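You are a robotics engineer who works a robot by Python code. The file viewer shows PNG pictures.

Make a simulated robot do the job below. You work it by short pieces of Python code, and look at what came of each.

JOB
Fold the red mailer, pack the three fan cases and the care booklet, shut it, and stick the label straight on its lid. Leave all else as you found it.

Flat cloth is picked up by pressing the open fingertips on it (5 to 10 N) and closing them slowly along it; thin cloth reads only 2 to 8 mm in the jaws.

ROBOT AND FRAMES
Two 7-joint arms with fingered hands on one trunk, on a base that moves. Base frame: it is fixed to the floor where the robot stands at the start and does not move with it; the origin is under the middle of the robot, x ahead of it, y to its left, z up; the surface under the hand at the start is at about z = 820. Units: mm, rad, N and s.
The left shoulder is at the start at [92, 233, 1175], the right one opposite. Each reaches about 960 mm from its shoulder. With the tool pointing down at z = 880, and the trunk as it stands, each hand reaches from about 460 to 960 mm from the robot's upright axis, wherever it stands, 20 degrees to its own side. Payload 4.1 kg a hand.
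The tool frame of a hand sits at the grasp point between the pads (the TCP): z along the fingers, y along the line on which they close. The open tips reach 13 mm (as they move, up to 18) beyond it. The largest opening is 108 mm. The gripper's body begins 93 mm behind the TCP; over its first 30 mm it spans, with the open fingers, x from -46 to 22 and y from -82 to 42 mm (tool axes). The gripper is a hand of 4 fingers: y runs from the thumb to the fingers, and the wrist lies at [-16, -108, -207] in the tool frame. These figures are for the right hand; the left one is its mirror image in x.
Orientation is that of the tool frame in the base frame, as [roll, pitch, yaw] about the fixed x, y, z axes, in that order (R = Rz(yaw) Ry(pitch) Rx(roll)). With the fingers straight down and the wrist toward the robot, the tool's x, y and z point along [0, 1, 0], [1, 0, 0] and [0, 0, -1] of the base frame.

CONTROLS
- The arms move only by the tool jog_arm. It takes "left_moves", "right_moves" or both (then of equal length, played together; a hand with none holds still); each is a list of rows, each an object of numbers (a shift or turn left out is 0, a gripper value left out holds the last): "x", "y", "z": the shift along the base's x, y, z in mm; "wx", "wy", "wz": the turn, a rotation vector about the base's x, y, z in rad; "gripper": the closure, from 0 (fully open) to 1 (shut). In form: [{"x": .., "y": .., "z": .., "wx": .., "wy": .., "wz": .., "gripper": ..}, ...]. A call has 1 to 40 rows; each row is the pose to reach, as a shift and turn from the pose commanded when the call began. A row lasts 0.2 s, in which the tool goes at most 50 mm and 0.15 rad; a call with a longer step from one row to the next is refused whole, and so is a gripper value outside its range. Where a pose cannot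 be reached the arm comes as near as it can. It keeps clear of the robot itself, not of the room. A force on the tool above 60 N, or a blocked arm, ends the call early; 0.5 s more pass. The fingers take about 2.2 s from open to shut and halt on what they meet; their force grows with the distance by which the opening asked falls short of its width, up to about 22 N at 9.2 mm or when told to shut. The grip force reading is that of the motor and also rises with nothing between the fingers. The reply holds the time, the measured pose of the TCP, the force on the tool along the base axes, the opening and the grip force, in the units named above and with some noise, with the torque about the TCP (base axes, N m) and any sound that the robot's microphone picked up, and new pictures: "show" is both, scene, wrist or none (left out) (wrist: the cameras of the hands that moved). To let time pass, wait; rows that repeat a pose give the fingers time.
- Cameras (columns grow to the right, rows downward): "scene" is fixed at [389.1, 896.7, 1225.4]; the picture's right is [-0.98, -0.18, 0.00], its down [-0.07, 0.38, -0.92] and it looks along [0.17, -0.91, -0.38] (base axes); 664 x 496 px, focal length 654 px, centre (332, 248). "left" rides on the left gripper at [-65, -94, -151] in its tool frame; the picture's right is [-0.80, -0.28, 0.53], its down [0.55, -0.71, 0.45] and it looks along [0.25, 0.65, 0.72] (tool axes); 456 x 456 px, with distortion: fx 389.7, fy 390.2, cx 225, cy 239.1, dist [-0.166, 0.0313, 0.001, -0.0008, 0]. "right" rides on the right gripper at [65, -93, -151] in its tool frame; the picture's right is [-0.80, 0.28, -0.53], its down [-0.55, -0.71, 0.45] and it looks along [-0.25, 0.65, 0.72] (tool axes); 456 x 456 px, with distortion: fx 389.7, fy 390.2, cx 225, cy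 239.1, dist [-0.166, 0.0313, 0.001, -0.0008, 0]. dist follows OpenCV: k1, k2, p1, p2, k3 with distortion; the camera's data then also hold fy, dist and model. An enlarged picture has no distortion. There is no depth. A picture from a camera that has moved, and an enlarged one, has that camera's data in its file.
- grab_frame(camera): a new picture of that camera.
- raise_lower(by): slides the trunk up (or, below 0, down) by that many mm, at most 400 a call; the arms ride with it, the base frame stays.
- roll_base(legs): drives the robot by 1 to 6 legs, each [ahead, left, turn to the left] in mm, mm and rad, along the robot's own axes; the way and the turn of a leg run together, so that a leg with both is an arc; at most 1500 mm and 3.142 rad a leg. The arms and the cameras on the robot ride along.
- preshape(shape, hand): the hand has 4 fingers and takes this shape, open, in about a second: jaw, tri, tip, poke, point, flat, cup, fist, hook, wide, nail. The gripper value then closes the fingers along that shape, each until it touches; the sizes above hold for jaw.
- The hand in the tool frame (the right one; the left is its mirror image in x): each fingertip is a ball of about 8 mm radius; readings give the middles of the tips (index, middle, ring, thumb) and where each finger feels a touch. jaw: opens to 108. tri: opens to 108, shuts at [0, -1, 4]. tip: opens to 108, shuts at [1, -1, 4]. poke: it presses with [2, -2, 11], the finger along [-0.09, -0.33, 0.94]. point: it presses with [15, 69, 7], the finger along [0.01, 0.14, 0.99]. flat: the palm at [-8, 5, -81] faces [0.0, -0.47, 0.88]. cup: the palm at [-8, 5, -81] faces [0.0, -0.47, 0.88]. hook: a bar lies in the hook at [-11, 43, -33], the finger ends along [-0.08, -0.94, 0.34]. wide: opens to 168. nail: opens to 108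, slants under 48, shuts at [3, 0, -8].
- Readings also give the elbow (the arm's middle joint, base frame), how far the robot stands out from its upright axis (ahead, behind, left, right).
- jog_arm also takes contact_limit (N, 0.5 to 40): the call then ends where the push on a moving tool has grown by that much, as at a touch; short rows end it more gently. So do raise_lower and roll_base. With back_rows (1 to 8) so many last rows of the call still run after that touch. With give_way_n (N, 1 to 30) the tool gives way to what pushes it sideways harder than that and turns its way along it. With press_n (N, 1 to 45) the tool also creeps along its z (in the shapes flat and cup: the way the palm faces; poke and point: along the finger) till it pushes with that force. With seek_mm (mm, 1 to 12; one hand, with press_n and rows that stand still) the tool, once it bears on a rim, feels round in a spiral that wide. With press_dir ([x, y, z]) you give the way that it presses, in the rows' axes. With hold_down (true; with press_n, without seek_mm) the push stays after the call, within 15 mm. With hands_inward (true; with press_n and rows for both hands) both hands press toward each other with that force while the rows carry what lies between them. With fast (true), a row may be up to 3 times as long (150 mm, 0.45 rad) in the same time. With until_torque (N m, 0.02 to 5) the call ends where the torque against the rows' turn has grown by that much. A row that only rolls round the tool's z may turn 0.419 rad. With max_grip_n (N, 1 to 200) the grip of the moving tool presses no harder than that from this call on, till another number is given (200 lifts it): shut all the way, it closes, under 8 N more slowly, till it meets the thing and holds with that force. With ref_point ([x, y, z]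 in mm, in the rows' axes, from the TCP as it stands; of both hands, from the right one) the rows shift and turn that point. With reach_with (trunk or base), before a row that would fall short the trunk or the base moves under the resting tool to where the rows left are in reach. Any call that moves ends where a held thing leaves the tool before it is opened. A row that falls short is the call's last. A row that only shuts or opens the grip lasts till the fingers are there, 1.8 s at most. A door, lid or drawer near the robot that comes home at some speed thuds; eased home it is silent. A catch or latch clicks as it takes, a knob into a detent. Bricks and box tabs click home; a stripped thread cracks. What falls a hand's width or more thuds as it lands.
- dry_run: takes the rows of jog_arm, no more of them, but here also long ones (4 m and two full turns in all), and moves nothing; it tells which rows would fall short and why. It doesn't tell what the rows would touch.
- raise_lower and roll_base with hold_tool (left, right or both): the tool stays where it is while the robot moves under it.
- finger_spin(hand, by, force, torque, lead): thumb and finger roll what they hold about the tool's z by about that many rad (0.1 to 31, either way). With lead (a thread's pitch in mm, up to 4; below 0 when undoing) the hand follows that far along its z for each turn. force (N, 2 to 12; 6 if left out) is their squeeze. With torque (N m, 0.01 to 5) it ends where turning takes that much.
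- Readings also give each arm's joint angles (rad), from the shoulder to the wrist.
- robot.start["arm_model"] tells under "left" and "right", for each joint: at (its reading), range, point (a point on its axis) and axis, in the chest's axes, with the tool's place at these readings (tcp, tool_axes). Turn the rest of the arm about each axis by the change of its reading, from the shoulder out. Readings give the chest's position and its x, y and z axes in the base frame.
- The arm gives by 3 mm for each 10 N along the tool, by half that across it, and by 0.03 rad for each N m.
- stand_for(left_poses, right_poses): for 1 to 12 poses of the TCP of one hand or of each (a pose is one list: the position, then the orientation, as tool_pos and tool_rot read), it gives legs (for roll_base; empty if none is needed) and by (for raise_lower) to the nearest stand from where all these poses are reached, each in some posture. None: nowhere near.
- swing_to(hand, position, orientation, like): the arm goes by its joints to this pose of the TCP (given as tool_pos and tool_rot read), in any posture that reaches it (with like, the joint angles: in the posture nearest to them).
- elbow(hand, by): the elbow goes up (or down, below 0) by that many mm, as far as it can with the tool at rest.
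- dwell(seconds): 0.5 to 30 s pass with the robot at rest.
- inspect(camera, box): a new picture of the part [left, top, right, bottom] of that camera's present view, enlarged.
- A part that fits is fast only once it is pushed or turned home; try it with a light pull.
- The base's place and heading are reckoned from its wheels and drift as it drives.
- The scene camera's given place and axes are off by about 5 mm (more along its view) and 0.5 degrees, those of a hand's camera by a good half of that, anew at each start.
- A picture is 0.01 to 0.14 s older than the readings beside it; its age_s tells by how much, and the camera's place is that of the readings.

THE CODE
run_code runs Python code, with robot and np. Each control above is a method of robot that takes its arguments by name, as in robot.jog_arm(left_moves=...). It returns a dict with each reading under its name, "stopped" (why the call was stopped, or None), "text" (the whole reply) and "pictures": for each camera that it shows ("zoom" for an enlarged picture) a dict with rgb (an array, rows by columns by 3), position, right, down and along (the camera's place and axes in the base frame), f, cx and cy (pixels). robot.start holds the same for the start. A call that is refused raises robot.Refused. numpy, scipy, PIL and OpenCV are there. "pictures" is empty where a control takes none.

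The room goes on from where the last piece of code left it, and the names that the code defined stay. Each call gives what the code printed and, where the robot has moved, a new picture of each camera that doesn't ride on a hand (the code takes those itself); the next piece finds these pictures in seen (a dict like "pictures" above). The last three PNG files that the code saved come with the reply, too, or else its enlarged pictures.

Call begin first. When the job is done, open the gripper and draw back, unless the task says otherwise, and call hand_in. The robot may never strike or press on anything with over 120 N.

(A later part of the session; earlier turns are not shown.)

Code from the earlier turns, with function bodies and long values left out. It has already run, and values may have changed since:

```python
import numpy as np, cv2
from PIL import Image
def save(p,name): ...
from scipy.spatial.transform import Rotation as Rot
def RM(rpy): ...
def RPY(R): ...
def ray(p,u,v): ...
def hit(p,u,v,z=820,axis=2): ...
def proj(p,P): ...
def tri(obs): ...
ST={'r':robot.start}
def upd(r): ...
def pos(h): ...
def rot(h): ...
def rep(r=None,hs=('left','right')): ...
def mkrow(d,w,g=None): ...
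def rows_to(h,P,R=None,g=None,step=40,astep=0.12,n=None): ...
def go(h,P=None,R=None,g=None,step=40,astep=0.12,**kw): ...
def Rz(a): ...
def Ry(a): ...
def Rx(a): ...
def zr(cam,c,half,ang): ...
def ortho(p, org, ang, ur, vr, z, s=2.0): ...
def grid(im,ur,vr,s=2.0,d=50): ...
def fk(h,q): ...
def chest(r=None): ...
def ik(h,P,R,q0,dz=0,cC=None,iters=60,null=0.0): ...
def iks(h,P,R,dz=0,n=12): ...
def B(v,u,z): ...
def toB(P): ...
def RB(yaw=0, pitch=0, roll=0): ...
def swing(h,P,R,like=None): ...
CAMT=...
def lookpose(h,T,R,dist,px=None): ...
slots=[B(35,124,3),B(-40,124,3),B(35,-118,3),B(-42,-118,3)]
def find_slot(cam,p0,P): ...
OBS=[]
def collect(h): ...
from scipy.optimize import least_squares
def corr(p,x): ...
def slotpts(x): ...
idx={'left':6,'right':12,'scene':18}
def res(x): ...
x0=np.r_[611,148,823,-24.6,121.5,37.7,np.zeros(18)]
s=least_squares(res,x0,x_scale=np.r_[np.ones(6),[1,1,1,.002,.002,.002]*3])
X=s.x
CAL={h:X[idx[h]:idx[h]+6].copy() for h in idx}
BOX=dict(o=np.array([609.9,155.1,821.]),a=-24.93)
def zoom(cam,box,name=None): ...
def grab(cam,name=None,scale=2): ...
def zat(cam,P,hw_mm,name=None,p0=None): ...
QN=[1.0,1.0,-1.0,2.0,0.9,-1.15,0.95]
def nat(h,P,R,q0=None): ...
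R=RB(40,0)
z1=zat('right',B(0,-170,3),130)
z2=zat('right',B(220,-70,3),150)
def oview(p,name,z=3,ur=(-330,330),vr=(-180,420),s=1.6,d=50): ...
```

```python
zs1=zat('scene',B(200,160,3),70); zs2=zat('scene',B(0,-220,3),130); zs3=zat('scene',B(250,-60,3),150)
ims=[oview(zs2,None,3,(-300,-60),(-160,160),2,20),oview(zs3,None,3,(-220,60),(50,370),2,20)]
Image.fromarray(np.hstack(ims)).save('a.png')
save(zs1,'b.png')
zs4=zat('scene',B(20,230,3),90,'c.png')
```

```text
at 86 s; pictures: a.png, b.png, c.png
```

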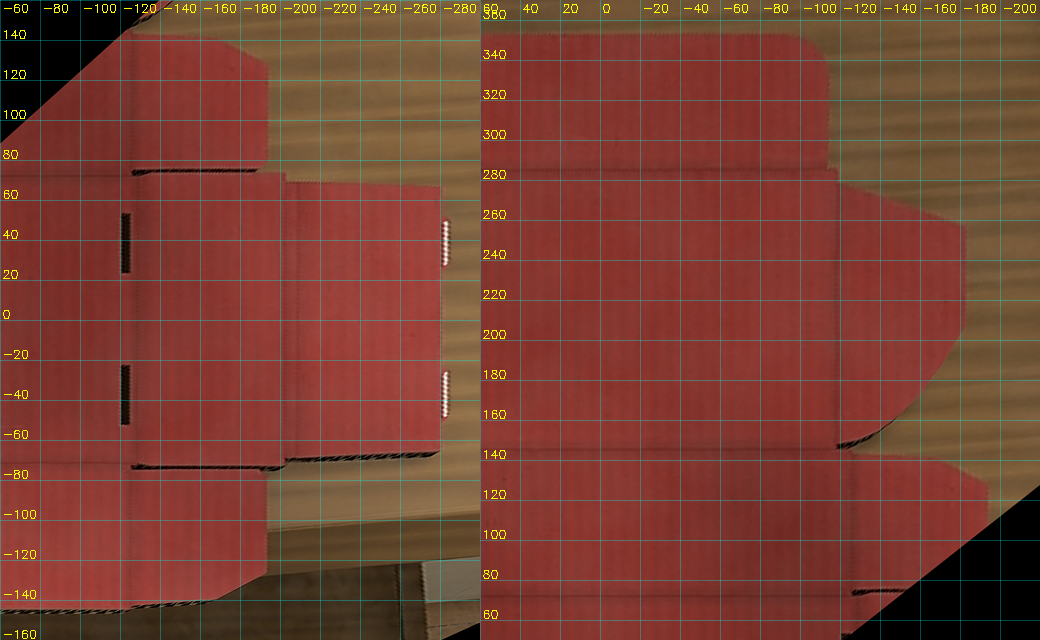

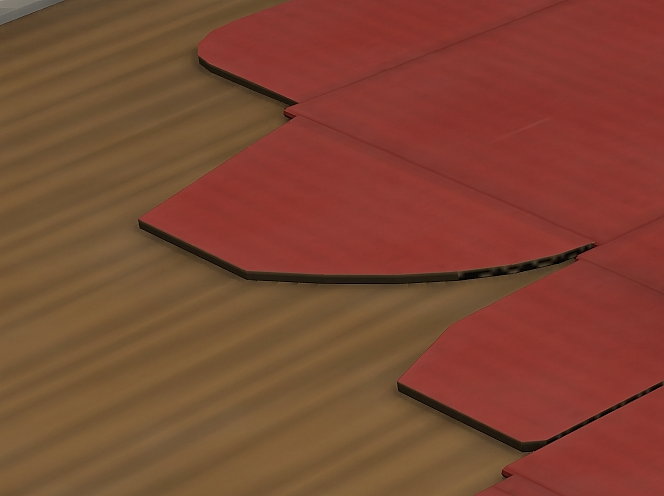

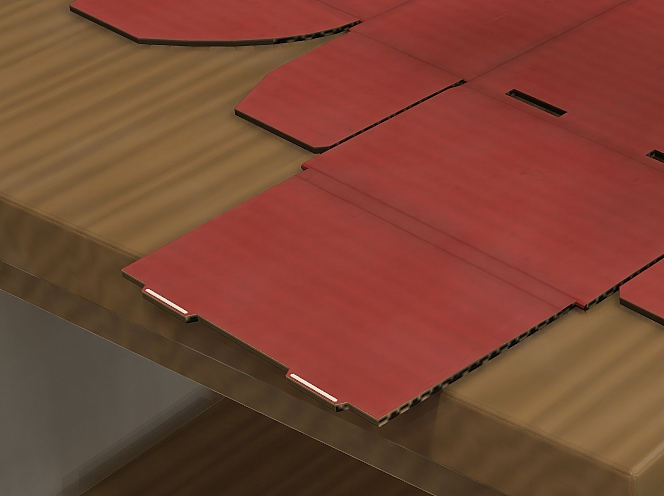

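```python
def seg(p0,R0,p1,R1,step,astep):
    w=Rot.from_matrix(R1@R0.T).as_rotvec(); n=max(1,int(np.ceil(max(np.linalg.norm(p1-p0)/step,np.linalg.norm(w)/astep)-1e-6)))
    return [(p0+(p1-p0)*(i+1)/n,Rot.from_rotvec(w*(i+1)/n).as_matrix()@R0) for i in range(n)]
def prows(h,poses,step=30,astep=0.1,g=None):
    p0,R0=pos(h),rot(h); out=[]; pp,RR=p0,R0
    for P,R in poses:
        P=np.array(P,float); out+=seg(pp,RR,P,R,step,astep); pp,RR=P,R
    return [mkrow(P-p0,Rot.from_matrix(R@R0.T).as_rotvec(),g) for P,R in out]
def path(h,poses,step=30,astep=0.1,g=None,**kw):
    rows=prows(h,poses,step,astep,g)
    return upd(robot.jog_arm(**{h+'_moves':rows},**kw))
def dry(h,poses):
    rows=prows(h,poses,1e4,3.0); r=robot.dry_run(**{h+'_moves':rows}); return r['text']
def tipv(h,i=0): return np.array(ST['r'][h+'_fingertips'][i],float)
def tips(h): return np.array([toB(pos(h)+rot(h)@np.array(t)) for t in ST['r'][h+'_fingertips']])
def at(tip,b,R): return (B(*b)-R@tip,R)
def FB(h,r=None): return Rz(BOX['a']).T@np.array((r or ST['r'])[h+'_wrist_force'])
def st(*hs):
    r=ST['r']
    for h in hs or ('left','right'):
        print(h,'tcpB',toB(pos(h)),'F_B',FB(h),'gap',r[h+'_finger_gap'],'gf',r[h+'_finger_force'],'elbB',toB(r[h+'_elbow']),'q',np.round(r[h+'_joint angles'],2).tolist())
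    ex=[l for l in r['text'].split('\n') if not l.startswith(('left_','right_','clock','trunk travel','robot x','stands out','chest ')) and 'joints allow' not in l]
    tc=[l for l in r['text'].split('\n') if 'touch' in l and l.startswith(('left_','right_'))]
    print('  t',r.get('clock'),r.get('stopped') or '',ex,tc)
def shape(h,s): return upd(robot.preshape(shape=s,hand=h))
def dwell(s=0.5): return upd(robot.dwell(seconds=s))
R=RB(-80,0)
r=nat('left',B(25,30,120),R); st('left')
r=go('left',B(25,30,22),R); st('left'); print(tips('left'))
r=go('left',B(25,30,5),R,step=2,contact_limit=3); st('left'); print(tips('left'))
r=dwell(); st('left'); print(tips('left')); print(r['text'])
```

```text
left tcpB [ 26.2  30.4 119.2] F_B [-0.3 -1.2  0.8] gap 104.9 gf 0.1 elbB [-270.5  322.9  351.5] q [1.18, 0.45, -1.03, 1.21, 1.59, -1.07, -0.66]
  t 88.7  [] []
left tcpB [23.1 30.5 20.8] F_B [ 0.   0.4 -0.6] gap 104.9 gf 0.1 elbB [-286.2  291.6  306.4] q [1.08, 0.33, -1.04, 1.01, 1.56, -0.99, -0.84]
  t 89.7  [] []
[[ 24.5 -27.1  16.1]
 [ 43.5 -29.2  17.3]
 [ 61.9 -26.   21.3]
 [ 20.1  91.9  18. ]]
left tcpB [24.3 29.8 14.4] F_B [ 0.3 -0.3  1. ] gap 104.3 gf 0.1 elbB [-287.7  288.4  304.9] q [1.08, 0.32, -1.04, 0.99, 1.56, -0.98, -0.86]
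  t 91.5 stopped in row 7 (left hand): the force on the tool changed by as much as was asked; the commanded pose now lies on the row's line, as far along as the tool got ["stopped in row 7 (left hand): the force on the tool changed by as much as was asked; the commanded pose now lies on the row's line, as far along as the tool got"] ['left_touch: [-, [10.2, 65.0, 11.8], -, -]']
[[ 26.1 -29.7   9.5]
 [ 44.9 -29.8  10.9]
 [ 63.2 -26.6  15.2]
 [ 21.2  91.2  11.8]]
left tcpB [24.  30.1 15.6] F_B [ 0.3 -0.1  0.3] gap 104.7 gf 0.1 elbB [-287.7  288.4  304.9] q [1.08, 0.32, -1.04, 0.99, 1.56, -0.98, -0.85]
  t 92.0  [] ['left_touch: [-, [10.3, 65.4, 12.7], -, -]']
[[ 26.9 -29.3  10.7]
 [ 44.8 -29.1  10.4]
 [ 62.9 -26.3  16.3]
 [ 21.   91.5  13.1]]
clock: 92.0
left_tool_pos: [644.4, 172.3, 836.6]
left_tool_rot: [3.139, -0.007, -0.261]
left_wrist_force: [0.2, -0.2, 0.3]
left_mean force: [0.11, -0.03, 2.18]
left_torque: [-0.11, -0.01, 0.04]
left_finger_gap: 104.7
left_finger_force: 0.1
left_shape: jaw
left_fingertips: [[-7.5, 59.0, 5.0], [10.2, 61.9, 5.4], [28.5, 62.3, -0.3], [7.6, -61.0, 2.4]]
left_touch: [-, [10.3, 65.4, 12.7], -, -]
left_joint angles: [1.079, 0.323, -1.037, 0.993, 1.555, -0.983, -0.852]
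left_elbow: [470.6, 537.9, 1125.9]
right_tool_pos: [463.5, -31.1, 1056.3]
right_tool_rot: [-3.141, -0.001, 1.838]
right_wrist_force: [0.8, -0.4, 0.0]
right_mean force: [-0.35, 0.25, 0.52]
right_torque: [0.02, -0.01, 0.01]
right_finger_gap: 107.7
right_finger_force: 0.0
right_shape: jaw
right_fingertips: [[8.1, 60.9, 3.5], [-9.9, 62.2, 4.1], [-28.2, 62.0, -0.5], [-7.6, -60.8, 2.9]]
right_joint angles: [0.913, 1.297, -0.927, 2.115, 1.203, -0.953, 0.459]
right_elbow: [38.0, -194.8, 1259.8]
trunk travel left (down, up): [-785.0, 155.0]
robot x, y, heading: [-25.4, 437.7, -0.354]
stands out: [781.0, 289.0, 347.0, 641.0]
chest position: [-24.4, 432.0, 1277.0]
chest axes: [[0.9374, -0.3483, -0.0044], [0.3483, 0.9374, 0.0014], [0.0036, -0.0028, 1.0]]
at 92 s; pictures: scene
```

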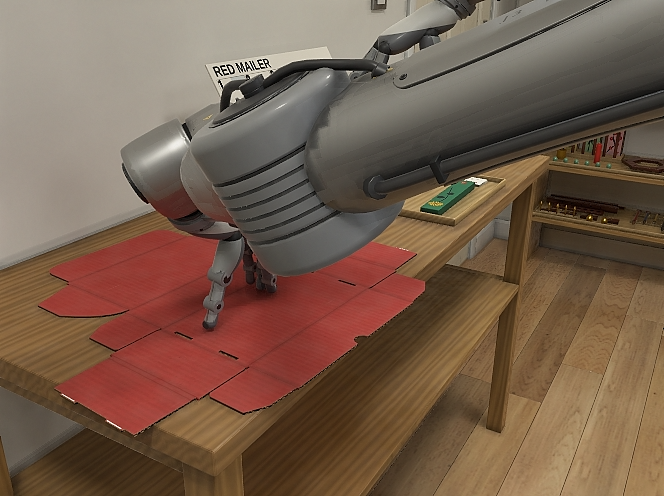

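```python
def hold(h,n=10,rows=5):
    return upd(robot.jog_arm(**{h+'_moves':[dict(x=0)]*rows},press_n=n,hold_down=True))
r=hold('left',10); st('left'); print(tips('left'))
r=shape('right','point'); T=tipv('right'); print(T)
R=RB(25,45)
for b in [(-200,-90,60),(-170,-90,-20),(-132,-90,-20),(-45,-90,55)]:
    P,_=at(T,b,R); q,e,m,pts=ik('right',P,R,QN,null=.5); print(np.round(q,2).tolist(),round(e,1),round(m,2),toB(pts[3]),toB(pts[5]))
```

```text
left tcpB [25.1 28.8 12.5] F_B [-0.2  0.6  9. ] gap 104.0 gf 0.1 elbB [-285.4  289.   300.4] q [1.07, 0.32, -1.03, 0.98, 1.56, -0.98, -0.87]
  t 93.2  [] ['left_touch: [-, [8.6, 64.2, 12.3], -, -]']
[[ 27.9 -30.7   8.4]
 [ 46.3 -29.6  10.2]
 [ 63.9 -27.7  14.1]
 [ 22.1  90.1   9.2]]
[14.5 67.   0.9]
[-0.17, 0.73, -0.78, 1.89, -1.54, -0.46, 2.03] 0.0 0.62 [-632.4 -486.4  158.3] [-432.4 -232.4   83.1]
[-0.37, 0.09, -0.3, 1.63, -0.76, 0.23, 0.72] 0.0 0.49 [-721.8 -275.4   90.1] [-402.4 -232.4    3. ]
[-0.28, 0.1, -0.28, 1.57, -0.78, 0.21, 0.77] 0.0 0.5 [-685.5 -278.6   81.6] [-364.4 -232.4    3. ]
[-0.04, 0.33, -0.4, 1.6, -0.98, -0.03, 1.27] 0.0 0.73 [-586.6 -355.4   89.7] [-277.4 -232.4   78.1]
at 95 s; pictures: scene
```

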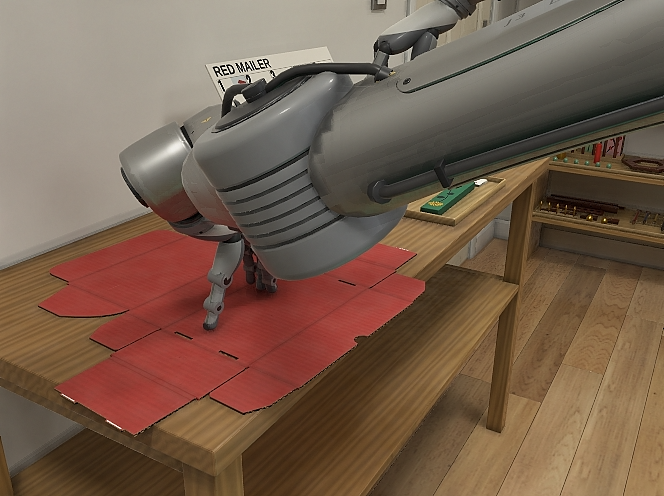

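```python
def chk(h,poses,q0=None,null=0.0,show=True):
    q=np.array(q0 if q0 is not None else ST['r'][h+'_joint angles'])
    for P,R in poses:
        q,e,m,pts=ik(h,P,R,q,null=null)
        if show: print(' ',np.round(q,2).tolist(),'err',round(e,1),'m',round(m,2),'elb',toB(pts[3]),'wr',toB(pts[5]))
    return q
for yaw,pit in [(0,45),(-10,45),(0,55),(10,50)]:
    R=RB(yaw,pit); print(yaw,pit)
    chk('right',[at(T,b,R) for b in [(-200,-100,60),(-170,-100,-20),(-132,-100,-20),(-45,-100,55)]],[0.3,0.7,-0.9,2.0,-0.4,-0.8,0.8],null=.2)
```

```text
0 45
  [-0.3, 0.38, -0.77, 1.88, -1.47, -0.81, 1.67] err 0.0 m 0.63 elb [-699.1 -370.8  104.4] wr [-470.8 -130.8   83.1]
  [-0.15, 0.41, -0.85, 1.59, -1.54, -0.89, 1.96] err 0.0 m 0.81 elb [-638.5 -379.8   98.2] wr [-440.8 -130.8    3.1]
  [-0.06, 0.42, -0.87, 1.53, -1.47, -0.89, 1.96] err 0.0 m 0.82 elb [-602.5 -378.8   96.8] wr [-402.8 -130.8    3.1]
  [0.06, 0.38, -0.75, 1.63, -1.21, -0.81, 1.66] err 0.0 m 0.79 elb [-551.1 -364.8   96.4] wr [-315.8 -130.8   78.1]
-10 45
  [-0.27, 0.28, -0.84, 1.83, -1.48, -1.04, 1.64] err 0.0 m 0.68 elb [-688.1 -335.1   91.4] wr [-472.1  -83.3   83.1]
  [-0.14, 0.3, -0.88, 1.54, -1.5, -1.08, 1.9] err 0.0 m 0.7 elb [-637.3 -338.8   85.4] wr [-442.1  -83.3    3.1]
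  [-0.05, 0.3, -0.87, 1.48, -1.44, -1.07, 1.89] err 0.0 m 0.7 elb [-604.1 -335.6   83.7] wr [-404.1  -83.3    3.1]
  [0.09, 0.28, -0.78, 1.58, -1.23, -1.02, 1.64] err 0.0 m 0.68 elb [-545.7 -324.2   86.3] wr [-317.1  -83.3   78.1]
0 55
  [-0.23, 0.43, -0.81, 1.73, -1.73, -0.91, 1.99] err 0.0 m 0.78 elb [-670.6 -386.7  104.6] wr [-470.7 -130.8   35.7]
  [-0.05, 0.44, -0.96, 1.41, -1.71, -1.07, 2.22] err 0.0 m 0.79 elb [-600.  -384.4   98.9] wr [-440.7 -130.8  -44.3]
  [0.04, 0.44, -0.99, 1.36, -1.64, -1.07, 2.23] err 0.0 m 0.78 elb [-563.5 -382.3  100.9] wr [-402.7 -130.8  -44.3]
  [0.15, 0.45, -0.88, 1.47, -1.46, -0.93, 2.03] err 0.0 m 0.85 elb [-517.9 -382.   109.3] wr [-315.7 -130.8   30.7]
10 50
  [-0.29, 0.49, -0.7, 1.83, -1.69, -0.62, 1.98] err 0.0 m 0.68 elb [-687.8 -413.5  119.8] wr [-462.3 -177.6   59.4]
  [-0.06, 0.56, -0.93, 1.53, -1.7, -0.84, 2.24] err 0.0 m 0.76 elb [-601.4 -427.1  118.5] wr [-432.3 -177.6  -20.6]
  [0.04, 0.57, -0.98, 1.47, -1.61, -0.86, 2.25] err 0.0 m 0.75 elb [-559.5 -427.5  122.2] wr [-394.3 -177.6  -20.6]
  [0.14, 0.56, -0.84, 1.56, -1.39, -0.7, 2.02] err 0.0 m 0.95 elb [-520.1 -421.8  127. ] wr [-307.3 -177.6   54.4]
at 95 s; pictures: none, as the robot has not moved
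```

```python
R=RB(0,45)
P,_=at(T,(-230,-100,110),R)
r=nat('right',P,R,[-0.1,0.5,-0.77,1.9,-1.2,-0.8,1.6]); st('right')
r=path('right',[at(T,(-185,-100,-18),R)]); st('right'); print(tips('right'))
r=path('right',[at(T,(-150,-100,-18),R)],step=10,contact_limit=4); st('right'); print(tips('right'))
p=grab('right','a.png'); zat('scene',B(-140,-100,0),90,'b.png');
```

```text
right tcpB [-278.3 -113.7   63. ] F_B [-0.3  0.7  0.3] gap 0.0 gf 0.0 elbB [-696.1 -398.1  115.4] q [-0.3, 0.47, -0.91, 2.08, -1.38, -0.98, 1.52]
  t 99.0  [] ['left_touch: [-, [9.0, 64.3, 11.5], -, -]']
right tcpB [-234.  -114.2  -63.4] F_B [-0.1  0.6  0.1] gap 0.0 gf 0.1 elbB [-649.6 -385.   100.2] q [-0.17, 0.43, -0.89, 1.61, -1.56, -0.93, 1.96]
  t 100.4  [] ['left_touch: [-, [9.3, 64.3, 13.2], -, -]']
[[-187.4 -100.3  -21.3]
 [-282.8 -125.   -26.2]
 [-289.3 -140.8  -23.6]
 [-230.2 -103.2  -18.5]]
right tcpB [-196.1 -115.9  -66. ] F_B [-0.2 -0.8  0.2] gap 0.0 gf 0.0 elbB [-618.7 -383.8   96.7] q [-0.1, 0.42, -0.87, 1.57, -1.49, -0.9, 1.96]
  t 102.2  [] ['left_touch: [-, [9.0, 63.4, 12.5], -, -]']
[[-149.2 -102.2  -24.2]
 [-244.6 -127.2  -28.5]
 [-251.  -143.   -25.9]
 [-192.  -105.2  -21.1]]
at 102 s; pictures: scene, a.png, b.png
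```

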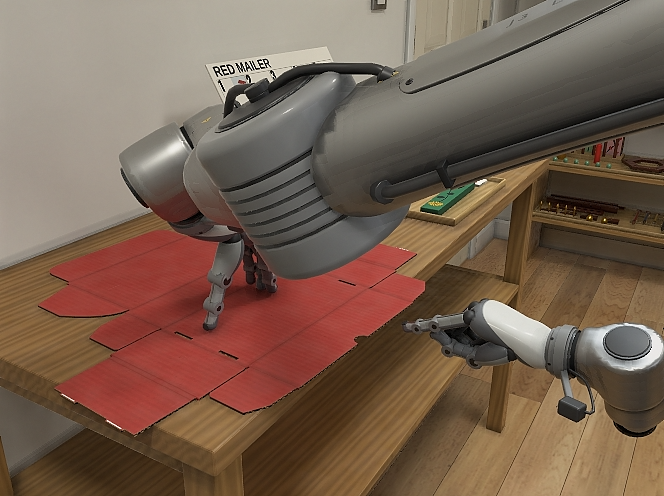

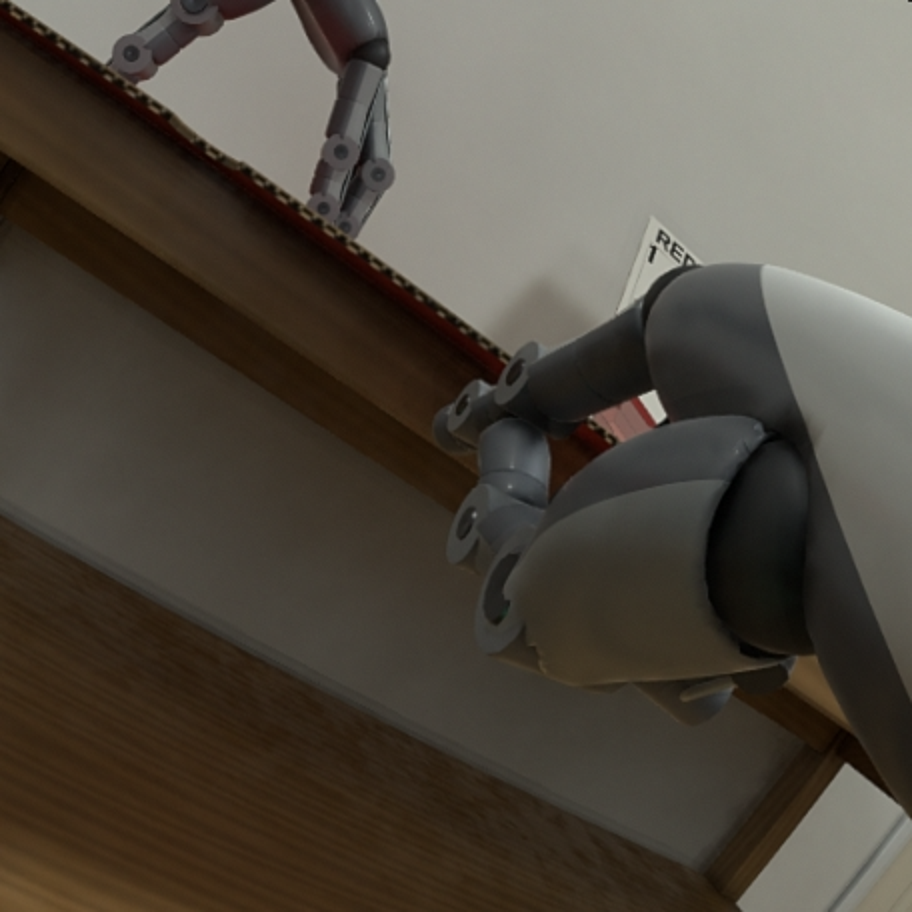

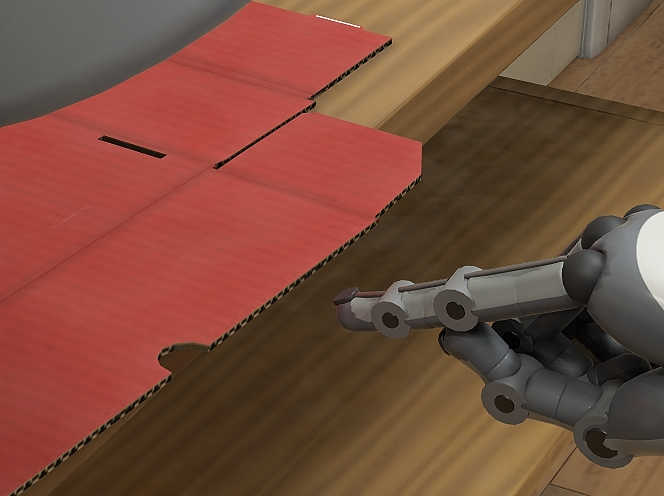

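```python
ps=[];ws=[]
for i in range(6):
    r=dwell(); ps.append(toB(pos('right'))); ws.append(Rot.from_matrix(rot('right')@R.T).as_rotvec()*1000)
print(np.mean(ps,0),np.std(ps,0),np.mean(ws,0),np.std(ws,0),r['right_fingertips'])
```

```text
[-196.3 -116.   -65.7] [0.1 0.  0. ] [ 7.5  1.8 -0.7] [0. 0. 0.] [[14.0, 62.7, 3.4], [-11.1, -8.0, -60.8], [-26.9, -10.7, -67.2], [10.9, 34.5, -29.0]]
at 105 s; pictures: scene
```

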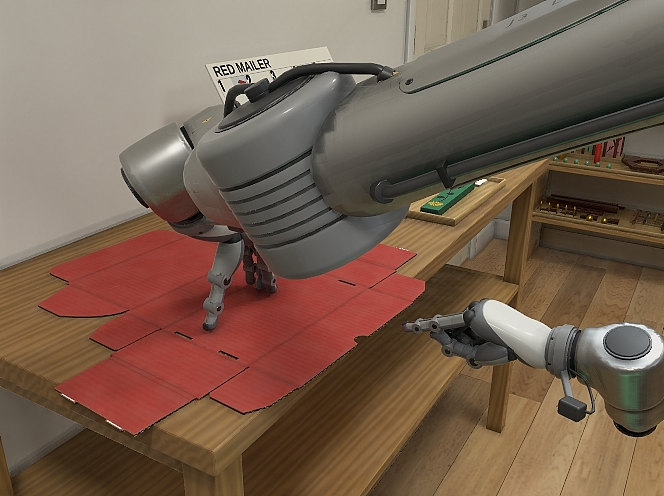

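```python
# panels in flat coords (v,u); hinge point, axis (positive = folds up/inward)
PAN={}
def addp(n,par,poly,hp,ax): PAN[n]=dict(par=par,poly=np.array([[a,b,0.] for a,b in poly]),hp=np.array([hp[0],hp[1],0.]),ax=np.array(ax,float))
addp('base',None,[(-71.7,-128.5),(71.7,-128.5),(71.7,128.5),(-71.7,128.5)],(0,0),(0,0,1))
addp('F','base',[(-71.7,-125.5),(-145.5,-125.5),(-145.5,125.5),(-71.7,125.5)],(-71.7,0),(0,1,0))
addp('K','base',[(71.7,-125.5),(145.2,-125.5),(145.2,125.5),(71.7,125.5)],(71.7,0),(0,-1,0))
addp('lid','K',[(145.2,-117),(284.3,-117),(284.3,117),(145.2,117)],(145.2,0),(0,-1,0))
addp('tuck','lid',[(284.3,-113.5),(330,-113.5),(346,-107),(352,-92),(352,92),(346,107),(330,113.5),(284.3,113.5)],(284.3,0),(0,-1,0))
for s,n in ((1,'L'),(-1,'R')):
    addp('eF'+n,'F',[(-75,s*125.5),(-75,s*189.5),(-79,s*193.5),(-126,s*193.5),(-140,s*168),(-143,s*125.5)],(0,s*125.5),(s,0,0))
    addp('eK'+n,'K',[(75,s*125.5),(75,s*189.5),(79,s*193.5),(126,s*193.5),(140,s*168),(143,s*125.5)],(0,s*125.5),(s,0,0))
    addp('d'+n,'lid',[(148,s*117),(152,s*135),(163,s*151),(181,s*166),(205,s*181.5),(256,s*181.5),(279,s*117)],(0,s*117),(s,0,0))
    addp('o'+n,'base',[(-73,s*128.5),(-73,s*202.5),(73,s*202.5),(73,s*128.5)],(0,s*128.5),(s,0,0))
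    addp('s'+n,'o'+n,[(-69,s*202.5),(-69,s*208.3),(69,s*208.3),(69,s*202.5)],(0,s*202.5),(s,0,0))
    addp('i'+n,'s'+n,[(-69,s*208.3),(-66,s*280),(66,s*280),(69,s*208.3)],(0,s*208.3),(s,0,0))
ANG={n:0. for n in PAN}
def ptf(n,A=None):
    A={**ANG,**(A or {})}; p=PAN[n]
    if p['par'] is None: return np.eye(3),np.array([0,0,1.5])
    R0,t0=ptf(p['par'],A); Rr=Rot.from_rotvec(p['ax']*np.radians(A[n])).as_matrix()
    return R0@Rr, t0+R0@(p['hp']-Rr@p['hp'])
def pp(n,v,u,w=0,A=None):
    R_,t=ptf(n,A); return R_@np.array([v,u,w],float)+t
def overlay(p,name=None,A=None,scale=1,w=0,only=None):
    im=cv2.resize(p['rgb'],None,fx=scale,fy=scale,interpolation=cv2.INTER_CUBIC)
    for n in (only or PAN):
        R_,t=ptf(n,A); Q=(PAN[n]['poly']+[0,0,w])@R_.T+t; Q=np.vstack([Q,Q[:1]])
        Q=np.vstack([np.linspace(Q[i],Q[i+1],8) for i in range(len(Q)-1)])
        W_=np.array([B(*x) for x in Q]); ok=((W_-p['position'])@p['along'])>0.55*np.linalg.norm(W_-p['position'],axis=1)
        q=(proj(p,W_)+.5)*scale-.5
        for i in range(len(q)-1):
            if ok[i] and ok[i+1] and np.abs(q[i:i+2]).max()<5000: cv2.line(im,tuple(int(x*16) for x in q[i]),tuple(int(x*16) for x in q[i+1]),(0,255,255),1,cv2.LINE_AA,4)
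    if name: Image.fromarray(im).save(name)
    return im
def fitang(names,obs,x0=None):
    # obs: (pic,panel,(v,u,w),(px,py))
    def f(x):
        A=dict(zip(names,x)); return np.concatenate([proj(p,B(*pp(n,*c,A=A)))[0]-np.array(uv) for p,n,c,uv in obs])
    s=least_squares(f,x0 or [ANG[n] for n in names]); print(dict(zip(names,np.round(s.x,1).tolist())),'res',s.fun); return dict(zip(names,s.x))
T=tipv('right'); R=RB(0,45)
def fw(th,r=58,u=-100): return pp('F',-71.7-r,u,-9.5,{'F':th})
r=path('right',[at(T,(-131,-100,-20),R)],step=8,contact_limit=5); st('right')
for a,b in ((0,30),(40,60),(70,90)):
    r=path('right',[at(T,fw(t),R) for t in range(a,b+1,10)]+[at(T,fw(b),R)]*2,step=8); st('right'); print(tips('right')[0],fw(b),r.get('right_mean force'))
z=zat('scene',B(-70,50,30),170); overlay(z,'a.png',{'F':90})
r=path('right',[at(T,fw(t),R) for t in (75,60,45)]+[at(T,(-160,-100,40),R)],step=10); st('right')
z=zat('scene',B(-70,50,30),170); overlay(z,'b.png',{'F':70});
```

```text
right tcpB [-178.4 -113.5  -61.7] F_B [ 0.3 -0.4 -0.1] gap 0.0 gf 0.0 elbB [-604.9 -374.7   94.3] q [-0.07, 0.41, -0.85, 1.56, -1.47, -0.88, 1.93]
  t 106.8  [] ['left_touch: [-, [9.0, 64.5, 11.9], -, -]']
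right tcpB [-172.5 -113.6  -20.5] F_B [ 0.3 -0.6 -2.9] gap 103.8 gf 0.0 elbB [-613.5 -378.1   96.9] q [-0.09, 0.41, -0.82, 1.69, -1.38, -0.87, 1.77]
  t 109.3  [] ['left_touch: [-, [5.5, 66.4, 13.5], -, [4.2, -67.2, 9.1]]', 'right_touch: [[14.7, 71.4, -20.7], -, -, -]']
[-125.7  -98.4   26.5] [-126.7 -100.    22.3] [-1.13, -0.39, -3.11]
right tcpB [-155.2 -115.8    4.1] F_B [-3.5 -1.6 -3.9] gap 0.0 gf 0.1 elbB [-598.9 -382.2   97.1] q [-0.06, 0.42, -0.8, 1.74, -1.3, -0.86, 1.69]
  t 111.6  [] ['left_touch: [[-10.2, 61.2, 8.9], [4.9, 63.2, 13.0], -, [4.2, -65.5, 9.0]]', 'right_touch: [[15.3, 73.1, -19.2], -, -, -]']
[-108.2 -100.6   52.8] [-108.9 -100.    47. ] [-4.12, 0.19, -3.55]
right tcpB [-131.  -114.8   17.3] F_B [-7.  -2.9 -4.6] gap 0.0 gf 0.0 elbB [-583.8 -370.4   93.9] q [-0.02, 0.39, -0.78, 1.74, -1.23, -0.86, 1.61]
  t 113.9  [] ['left_touch: [[-11.6, 67.8, 8.0], -, -, [4.1, -64.5, 9.0]]', 'right_touch: [[12.9, 75.2, 3.1], -, -, -]']
[ -82.9 -101.5   63.2] [ -81.2 -100.    59.5] [-6.91, -0.03, -4.38]
right tcpB [-204.1 -112.6    0.6] F_B [ 0.6  0.5 -0.3] gap 0.0 gf 0.1 elbB [-640.7 -384.7  101.2] q [-0.15, 0.42, -0.84, 1.8, -1.38, -0.89, 1.7]
  t 116.9  [] ['left_touch: [-, [11.1, 64.5, 12.0], -, -]']
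at 117 s; pictures: scene, a.png, b.png
```

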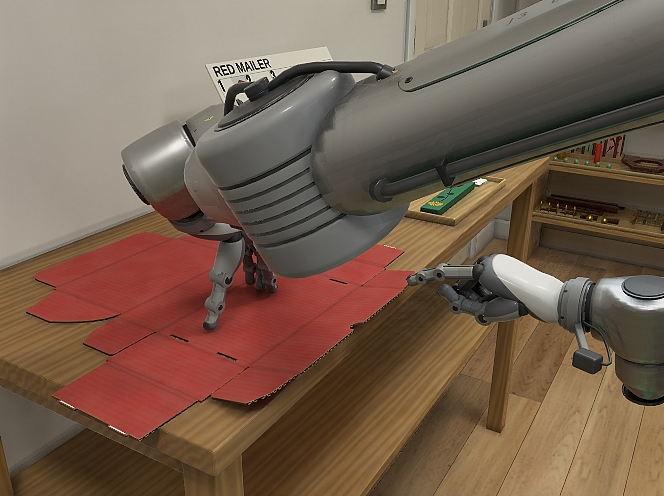

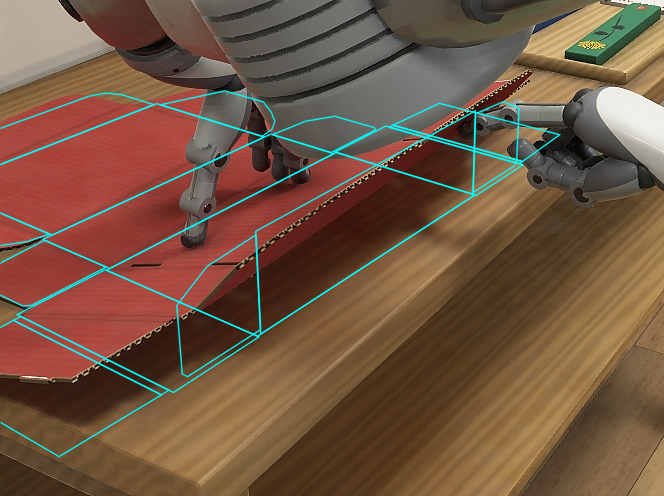

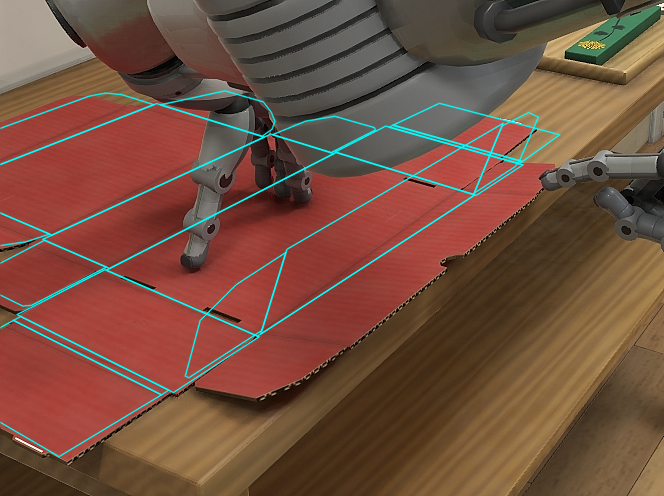

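```python
def find_slot2(cam,p0,Pb,win=30):
    P=B(*Pb); u,v=proj(p0,P)[0]; dist=np.linalg.norm(P-p0['position']); hw=max(win*p0['f']/dist,20)
    W,H=p0['rgb'].shape[1],p0['rgb'].shape[0]
    if not(hw<u<W-hw and hw<v<H-hw) or (P-p0['position'])@p0['along']<0.6*dist: return None
    z=zoom(cam,[u-hw,v-hw,u+hw,v+hw]); s=4
    ur=(Pb[1]-win,Pb[1]+win);vr=(Pb[0]-win-10,Pb[0]+win+10)
    im=ortho(z,BOX['o'][:2],BOX['a'],ur,vr,BOX['o'][2]+3,s).astype(float); im=cv2.GaussianBlur(im,(0,0),1.0)
    red=im[...,0]-im[...,1]; 
    if (red>35).sum()<500: return None
    med=np.median(red[red>35])
    m=(red<0.62*med).astype(np.uint8); n,lab,stt,cen=cv2.connectedComponentsWithStats(m); best=None
    for i in range(1,n):
        ys,xs=np.nonzero(lab==i)
        if len(xs)<500: continue
        (cx,cy),(w,h),an=cv2.minAreaRect(np.c_[xs,ys].astype(np.float32))
        if 27<max(w,h)/s<33 and 3<min(w,h)/s<7.5:
            b=np.array([vr[1]-cy/s,ur[1]-cx/s,3]); d=np.linalg.norm(b-Pb)
            if best is None or d<best[0]: best=(d,b)
    return None if best is None else best[1]
SL=np.array([[37.8,122.2,3],[-37.8,122.2,3],[37.8,-122.2,3],[-37.8,-122.2,3]])
def setbox(model,meas,apply=True):
    model=np.array(model)[:,:2];meas=np.array(meas)[:,:2]; a=model-model.mean(0);b=meas-meas.mean(0)
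    th=np.degrees(np.arctan2((a[:,0]*b[:,1]-a[:,1]*b[:,0]).sum(),(a*b).sum())); t=meas.mean(0)-Rz(th)[:2,:2]@model.mean(0)
    print('shift',t,'rot',round(th,2),'res',np.abs(model@Rz(th)[:2,:2].T+t-meas).max().round(1),'n',len(model))
    if apply: BOX['o']=B(t[0],t[1],0); BOX['a']+=th; print('BOX',BOX['o'],round(BOX['a'],2))
def locate(cams=('left','right','scene'),win=30):
    mo=[];me=[]
    for c in cams:
        p0=grab(c)
        for k in range(4):
            b=find_slot2(c,p0,SL[k],win)
            if b is not None: mo.append(SL[k]);me.append(b); print('  ',c,k,b)
    if len({tuple(m) for m in mo})>=2: setbox(mo,me)
    else: print('too few')
    im=np.zeros((8,8,3),np.uint8)
r=go('left',pos('left')+[0,0,40]); 
R=RB(-60,-5); r=go('left',lookpose('left',B(0,0,3),R,450),R); st('left')
locate(win=35)
z=zat('scene',B(-100,140,10),80); overlay(z,'a.png',{'F':12})
p=grab('left'); overlay(p,'b.png',{'F':12},2);
```

```text
left tcpB [-27.7 163.9 229.7] F_B [ 0.6 -0.6  0. ] gap 105.7 gf 0.2 elbB [-329.5  462.4  399.6] q [1.14, 0.86, -0.94, 1.74, 1.45, -1.18, -0.1]
  t 120.0  [] []
   left 0 [ 36.2 130.7   3. ]
   left 1 [-39.4 126.6   3. ]
   left 2 [  49.2 -112.3    3. ]
   left 3 [ -26.2 -116.5    3. ]
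   scene 0 [ 37.6 129.3   3. ]
   scene 1 [-38.  125.3   3. ]
   scene 2 [  51.  -114.4    3. ]
   scene 3 [ -24.6 -118.5    3. ]
shift [5.7 6.3] rot 3.11 res 1.4 n 8
BOX [617.7 158.4 821. ] -21.82
at 120 s; pictures: scene, a.png, b.png
```

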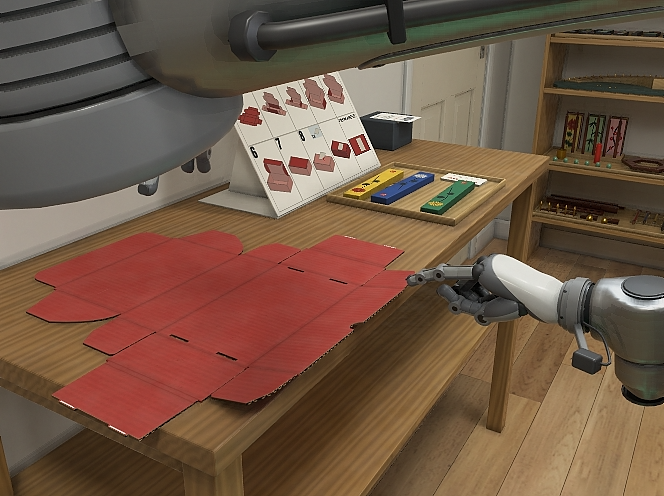

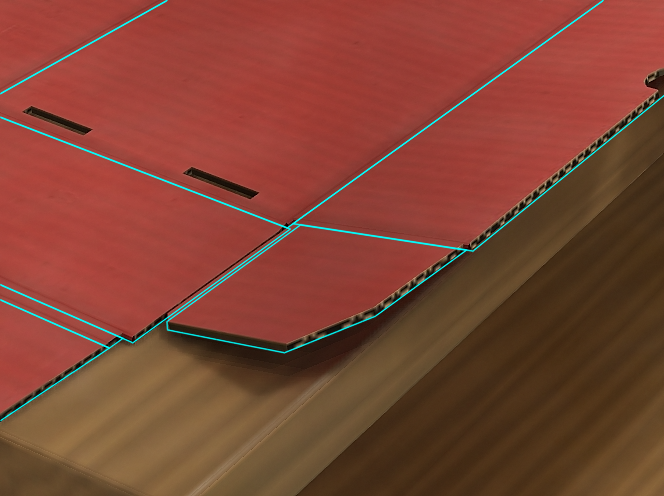

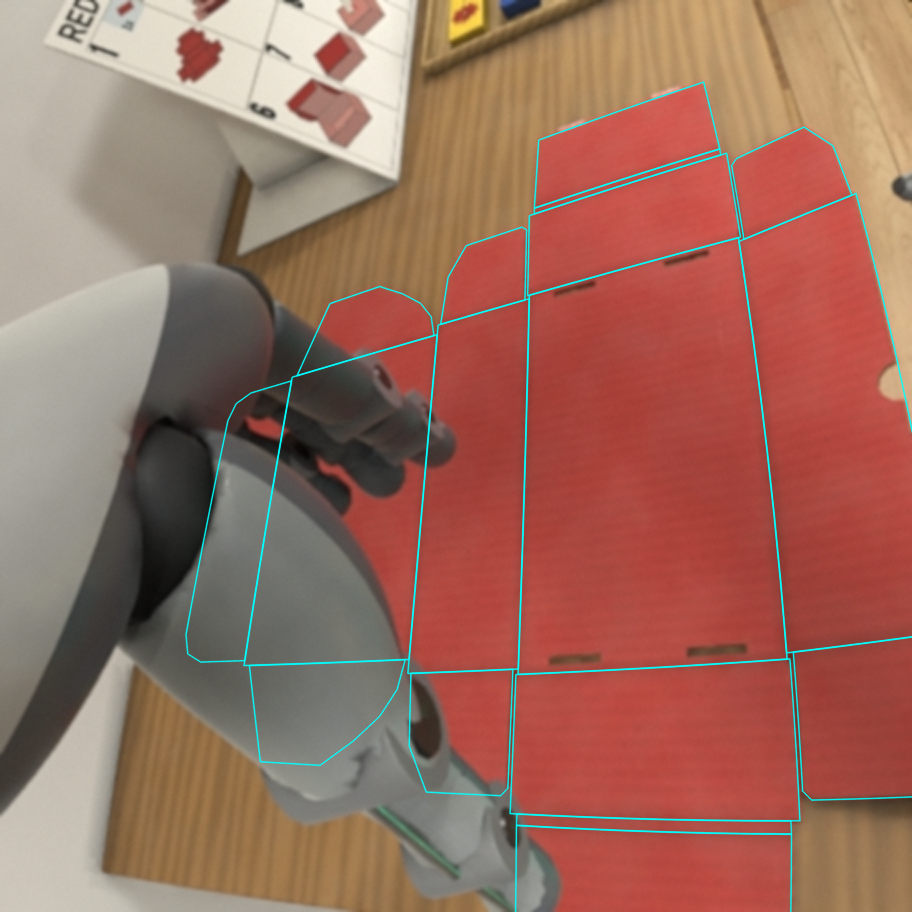

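```python
ANG['F']=13
ps=grab('scene'); pl=grab('left')
oview(ps,'a.png',0,(-330,330),(-200,120),2,20)
def press(h,d,dirv=(0,0,-1)):
    r=upd(robot.jog_arm(**{h+'_moves':[mkrow(np.array(dirv)*d*k,[0,0,0]) for k in (.34,.67,1,1,1)]})); return r
def down(h,b,R,n=20,zc=15.5):
    go(h,B(b[0],b[1],zc+8),R)
    r=go(h,B(b[0],b[1],zc-8),R,step=2,contact_limit=3)
    z0=toB(pos(h))[2]
    r=press(h,n*0.3)
    f=r[h+'_mean force'][2]
    if f<n-3: r=press(h,min((n-f)*0.35,6))
    print('touch at',round(z0,1),'mean force',r[h+'_mean force'],'tips',tips(h).round(0).tolist())
R=RB(-90,0)
go('left',B(-36,-10,80),R); down('left',(-36,-10),R,24); st('left')
```

```text
touch at 14.3 mean force [-1.02, 4.37, 19.55] tips [[-43.0, -71.0, 10.0], [-26.0, -72.0, 10.0], [-7.0, -73.0, 16.0], [-29.0, 50.0, 9.0]]
left tcpB [-35.3 -10.8  13. ] F_B [-2.6  3.3 19.5] gap 105.6 gf 0.0 elbB [-284.2  312.7  286.3] q [1.02, 0.35, -1.08, 1.2, 1.52, -0.97, -0.8]
  t 127.8  [] ['left_touch: [-, [9.2, 64.8, 12.9], -, [7.0, -61.3, 9.5]]']
at 128 s; pictures: scene, a.png
```

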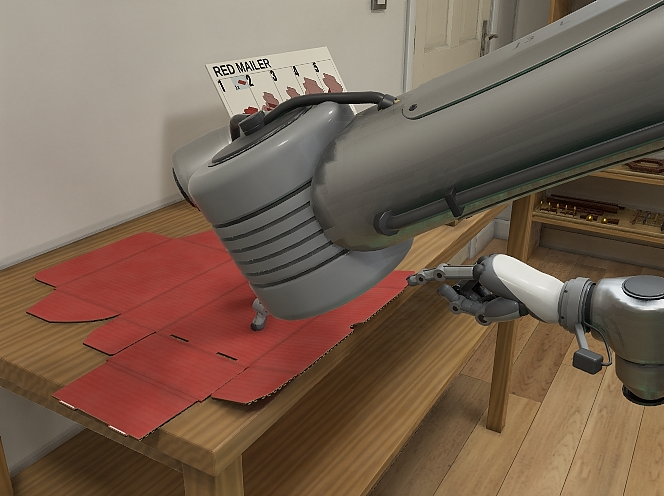

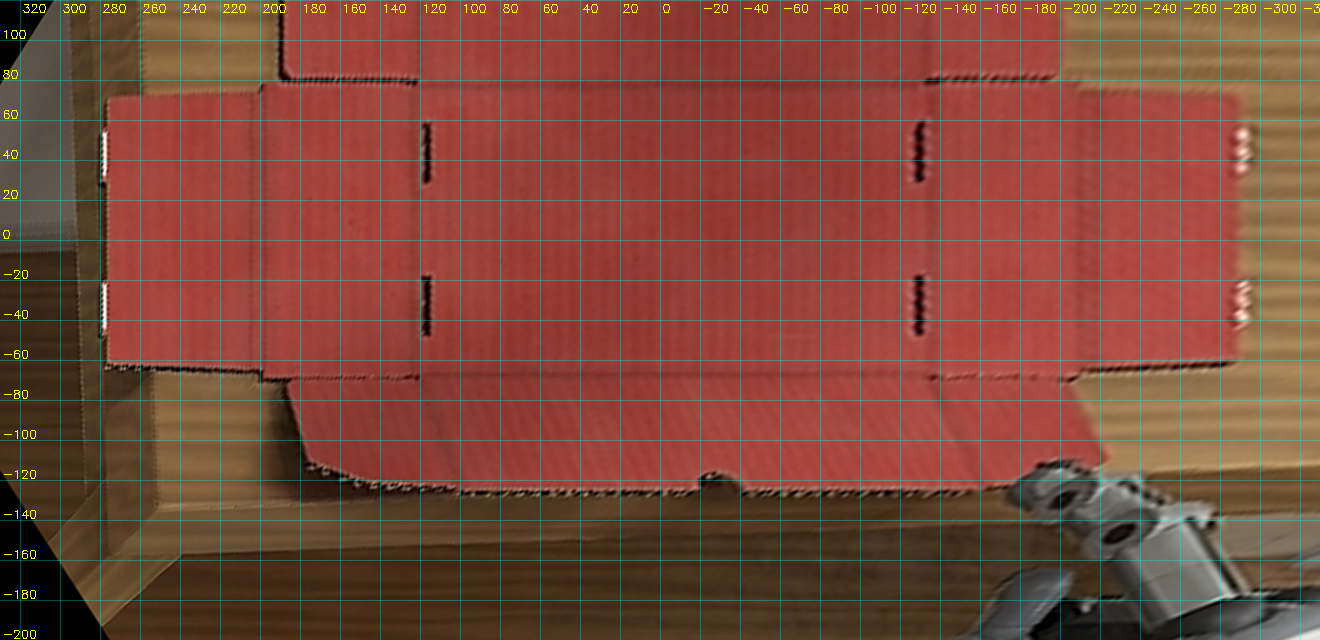

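```python
TAB=dict(o=B(-135,251,0),a=-19.85)
def TT(v,u,z): return TAB['o']+Rz(TAB['a'])@np.array([v,u,z],float)
def toT(P): return Rz(TAB['a']).T@(np.array(P,float)-TAB['o'])
r=press('left',1.5); print(r['left_mean force'])
T=np.array([14.5,66,1.5]); R=RB(0,45)
def fw(th,r=60,u=-40): return pp('F',-71.7-r,u,-9.5,{'F':th})
r=path('right',[at(T,(-175,-40,30),R),at(T,(-170,-40,-6),R)]); 
r=path('right',[at(T,(-138,-40,-4),R)],step=8,contact_limit=5); st('right')
for a,b in ((20,40),(50,70),(80,95)):
    r=path('right',[at(T,fw(t),R) for t in np.arange(a,b+1,5)]+[at(T,fw(b),R)]*2,step=8); st('right'); print(tips('right')[0],fw(b),r.get('right_mean force'),r['left_mean force'],toB(pos('left')))
z=zat('scene',B(-70,120,30),110); overlay(z,'a.png',{'F':90})
p=grab('right'); overlay(p,'b.png',{'F':90},2);
```

```text
[-1.89, 5.22, 21.67]
right tcpB [-185.2  -54.9  -48.5] F_B [0.1 0.  0.2] gap 0.0 gf 0.0 elbB [-621.6 -315.5   86.3] q [-0.04, 0.32, -0.87, 1.54, -1.46, -0.85, 1.84]
  t 132.6  [] ['left_touch: [-, [8.9, 64.6, 13.7], -, [4.5, -65.7, 9.5]]']
right tcpB [-171.2  -54.3  -13.4] F_B [-2.1 -0.5 -5. ] gap 103.4 gf 0.1 elbB [-614.9 -318.6   88.1] q [-0.03, 0.32, -0.85, 1.64, -1.37, -0.84, 1.71]
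  t 134.8  [] ['left_touch: [-, [7.7, 64.2, 11.8], -, [5.1, -67.0, 9.6]]', 'right_touch: [[10.6, 74.5, -3.0], -, -, -]']
[-123.6  -40.2   32. ] [-123.8  -40.    32.8] [-1.08, 0.9, -4.96] [-0.81, 6.14, 22.31] [-35.5  -9.4  11.2]
right tcpB [-149.   -52.8    8.4] F_B [-2.9  1.  -3.9] gap 0.0 gf 0.0 elbB [-602.1 -309.    81.8] q [0.0, 0.3, -0.82, 1.67, -1.29, -0.84, 1.61]
  t 137.1  [] ['left_touch: [-, [8.2, 65.2, 12.4], -, [5.7, -65.8, 9.2]]', 'right_touch: [[12.0, 76.9, 4.2], -, -, -]']
[-100.5  -37.5   58.6] [-101.1  -40.    54.6] [-2.77, 1.26, -4.01] [-0.09, 5.1, 22.07] [-35.2  -9.8  11.3]
right tcpB [-126.6  -55.1   15.8] F_B [-4.1  1.4 -1.4] gap 0.0 gf 0.1 elbB [-585.8 -307.8   86.9] q [0.04, 0.29, -0.8, 1.65, -1.25, -0.82, 1.59]
  t 138.6  [] ['left_touch: [-, [7.1, 64.8, 11.4], -, [5.4, -66.3, 8.5]]', 'right_touch: [[11.9, 75.2, 4.9], -, -, -]']
[-79.2 -39.6  66. ] [-75.9 -40.   62.1] [-3.21, 2.06, -1.81] [0.55, 3.74, 21.84] [-34.9 -10.4  12.8]
at 139 s; pictures: scene, a.png, b.png
```

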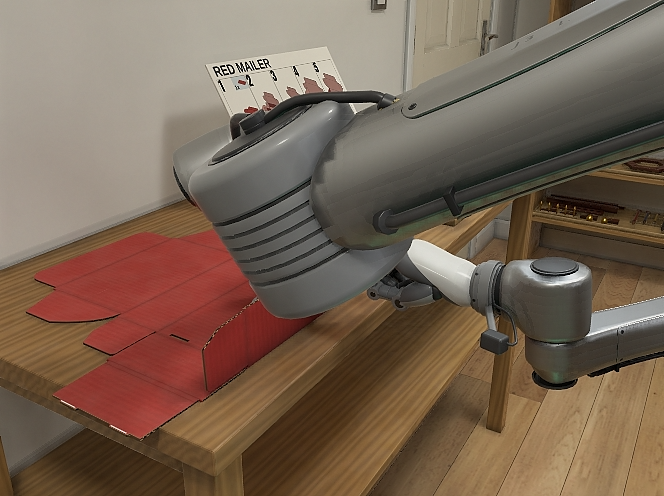

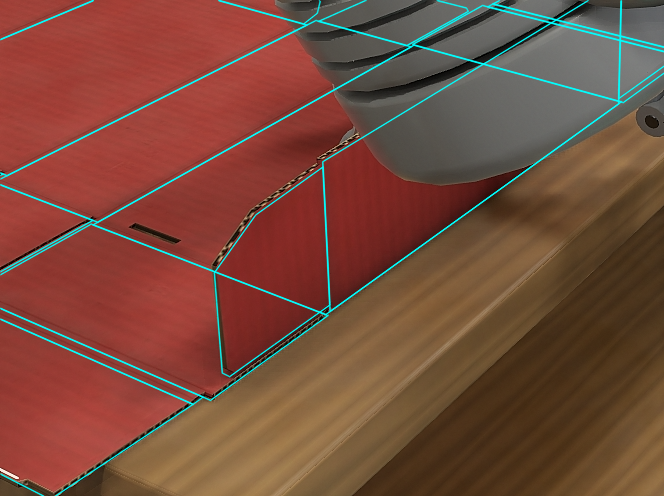

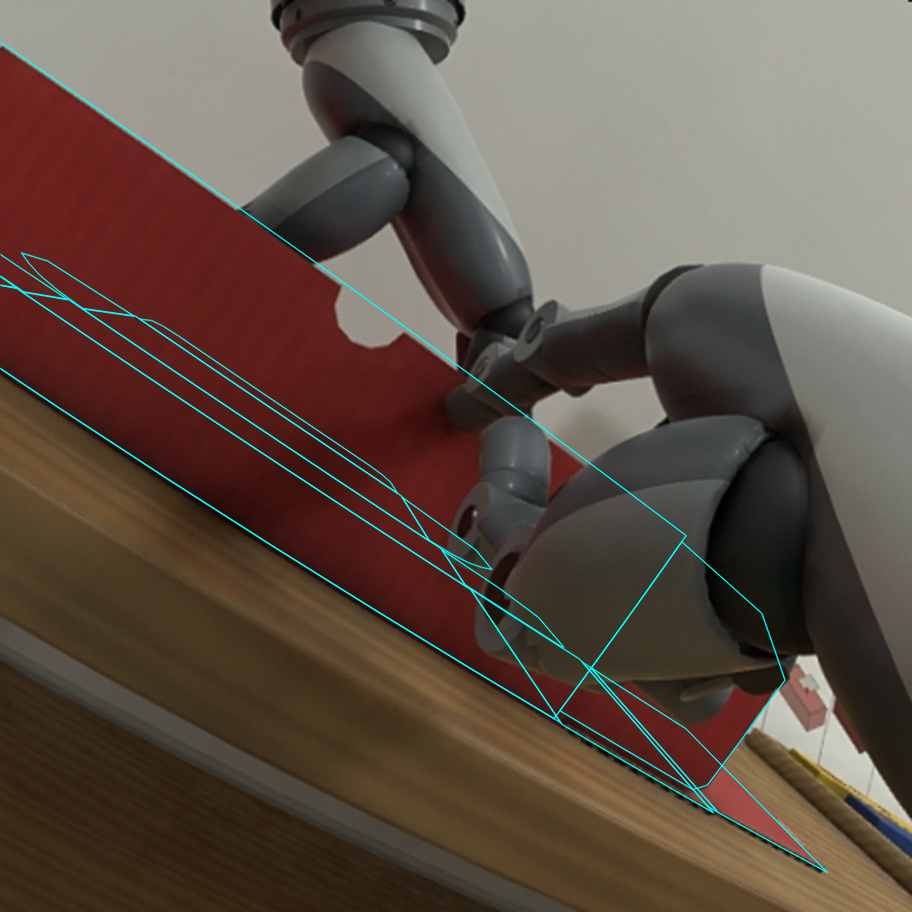

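```python
def redmask(p):
    im=cv2.GaussianBlur(p['rgb'].astype(np.float32),(0,0),0.8); return (im[...,0]-im[...,1])/(im[...,0]+10)
r=path('right',[at(T,fw(t),R) for t in (80,65,50)]+[at(T,(-160,-40,40),R)],step=10); st('right')
dwell(1)
z=zat('scene',B(-70,120,30),110); 
def multi(p,name,key,vals,only,scale=1,w=0):
    q=dict(p); 
    im=cv2.resize(p['rgb'],None,fx=scale,fy=scale,interpolation=cv2.INTER_CUBIC)
    for v in vals:
        q['rgb']=np.zeros_like(p['rgb']); o=overlay(q,None,{key:v},scale,w,only); a=(o[...,1:2]/255.)*0.6; im=(im*(1-a)+np.array([0,255,255])*a).astype(np.uint8)
    Image.fromarray(im).save(name)
multi(z,'a.png','F',[50,60,70],['eFL'],1)
```

```text
right tcpB [-204.5  -55.6   -4. ] F_B [ 0.3 -1.1 -0.8] gap 103.6 gf 0.0 elbB [-646.2 -322.7   85.7] q [-0.1, 0.34, -0.87, 1.73, -1.38, -0.87, 1.67]
  t 141.4  [] ['left_touch: [-, [7.4, 63.8, 12.4], -, [5.1, -66.5, 9.0]]']
at 142 s; pictures: scene, a.png
```

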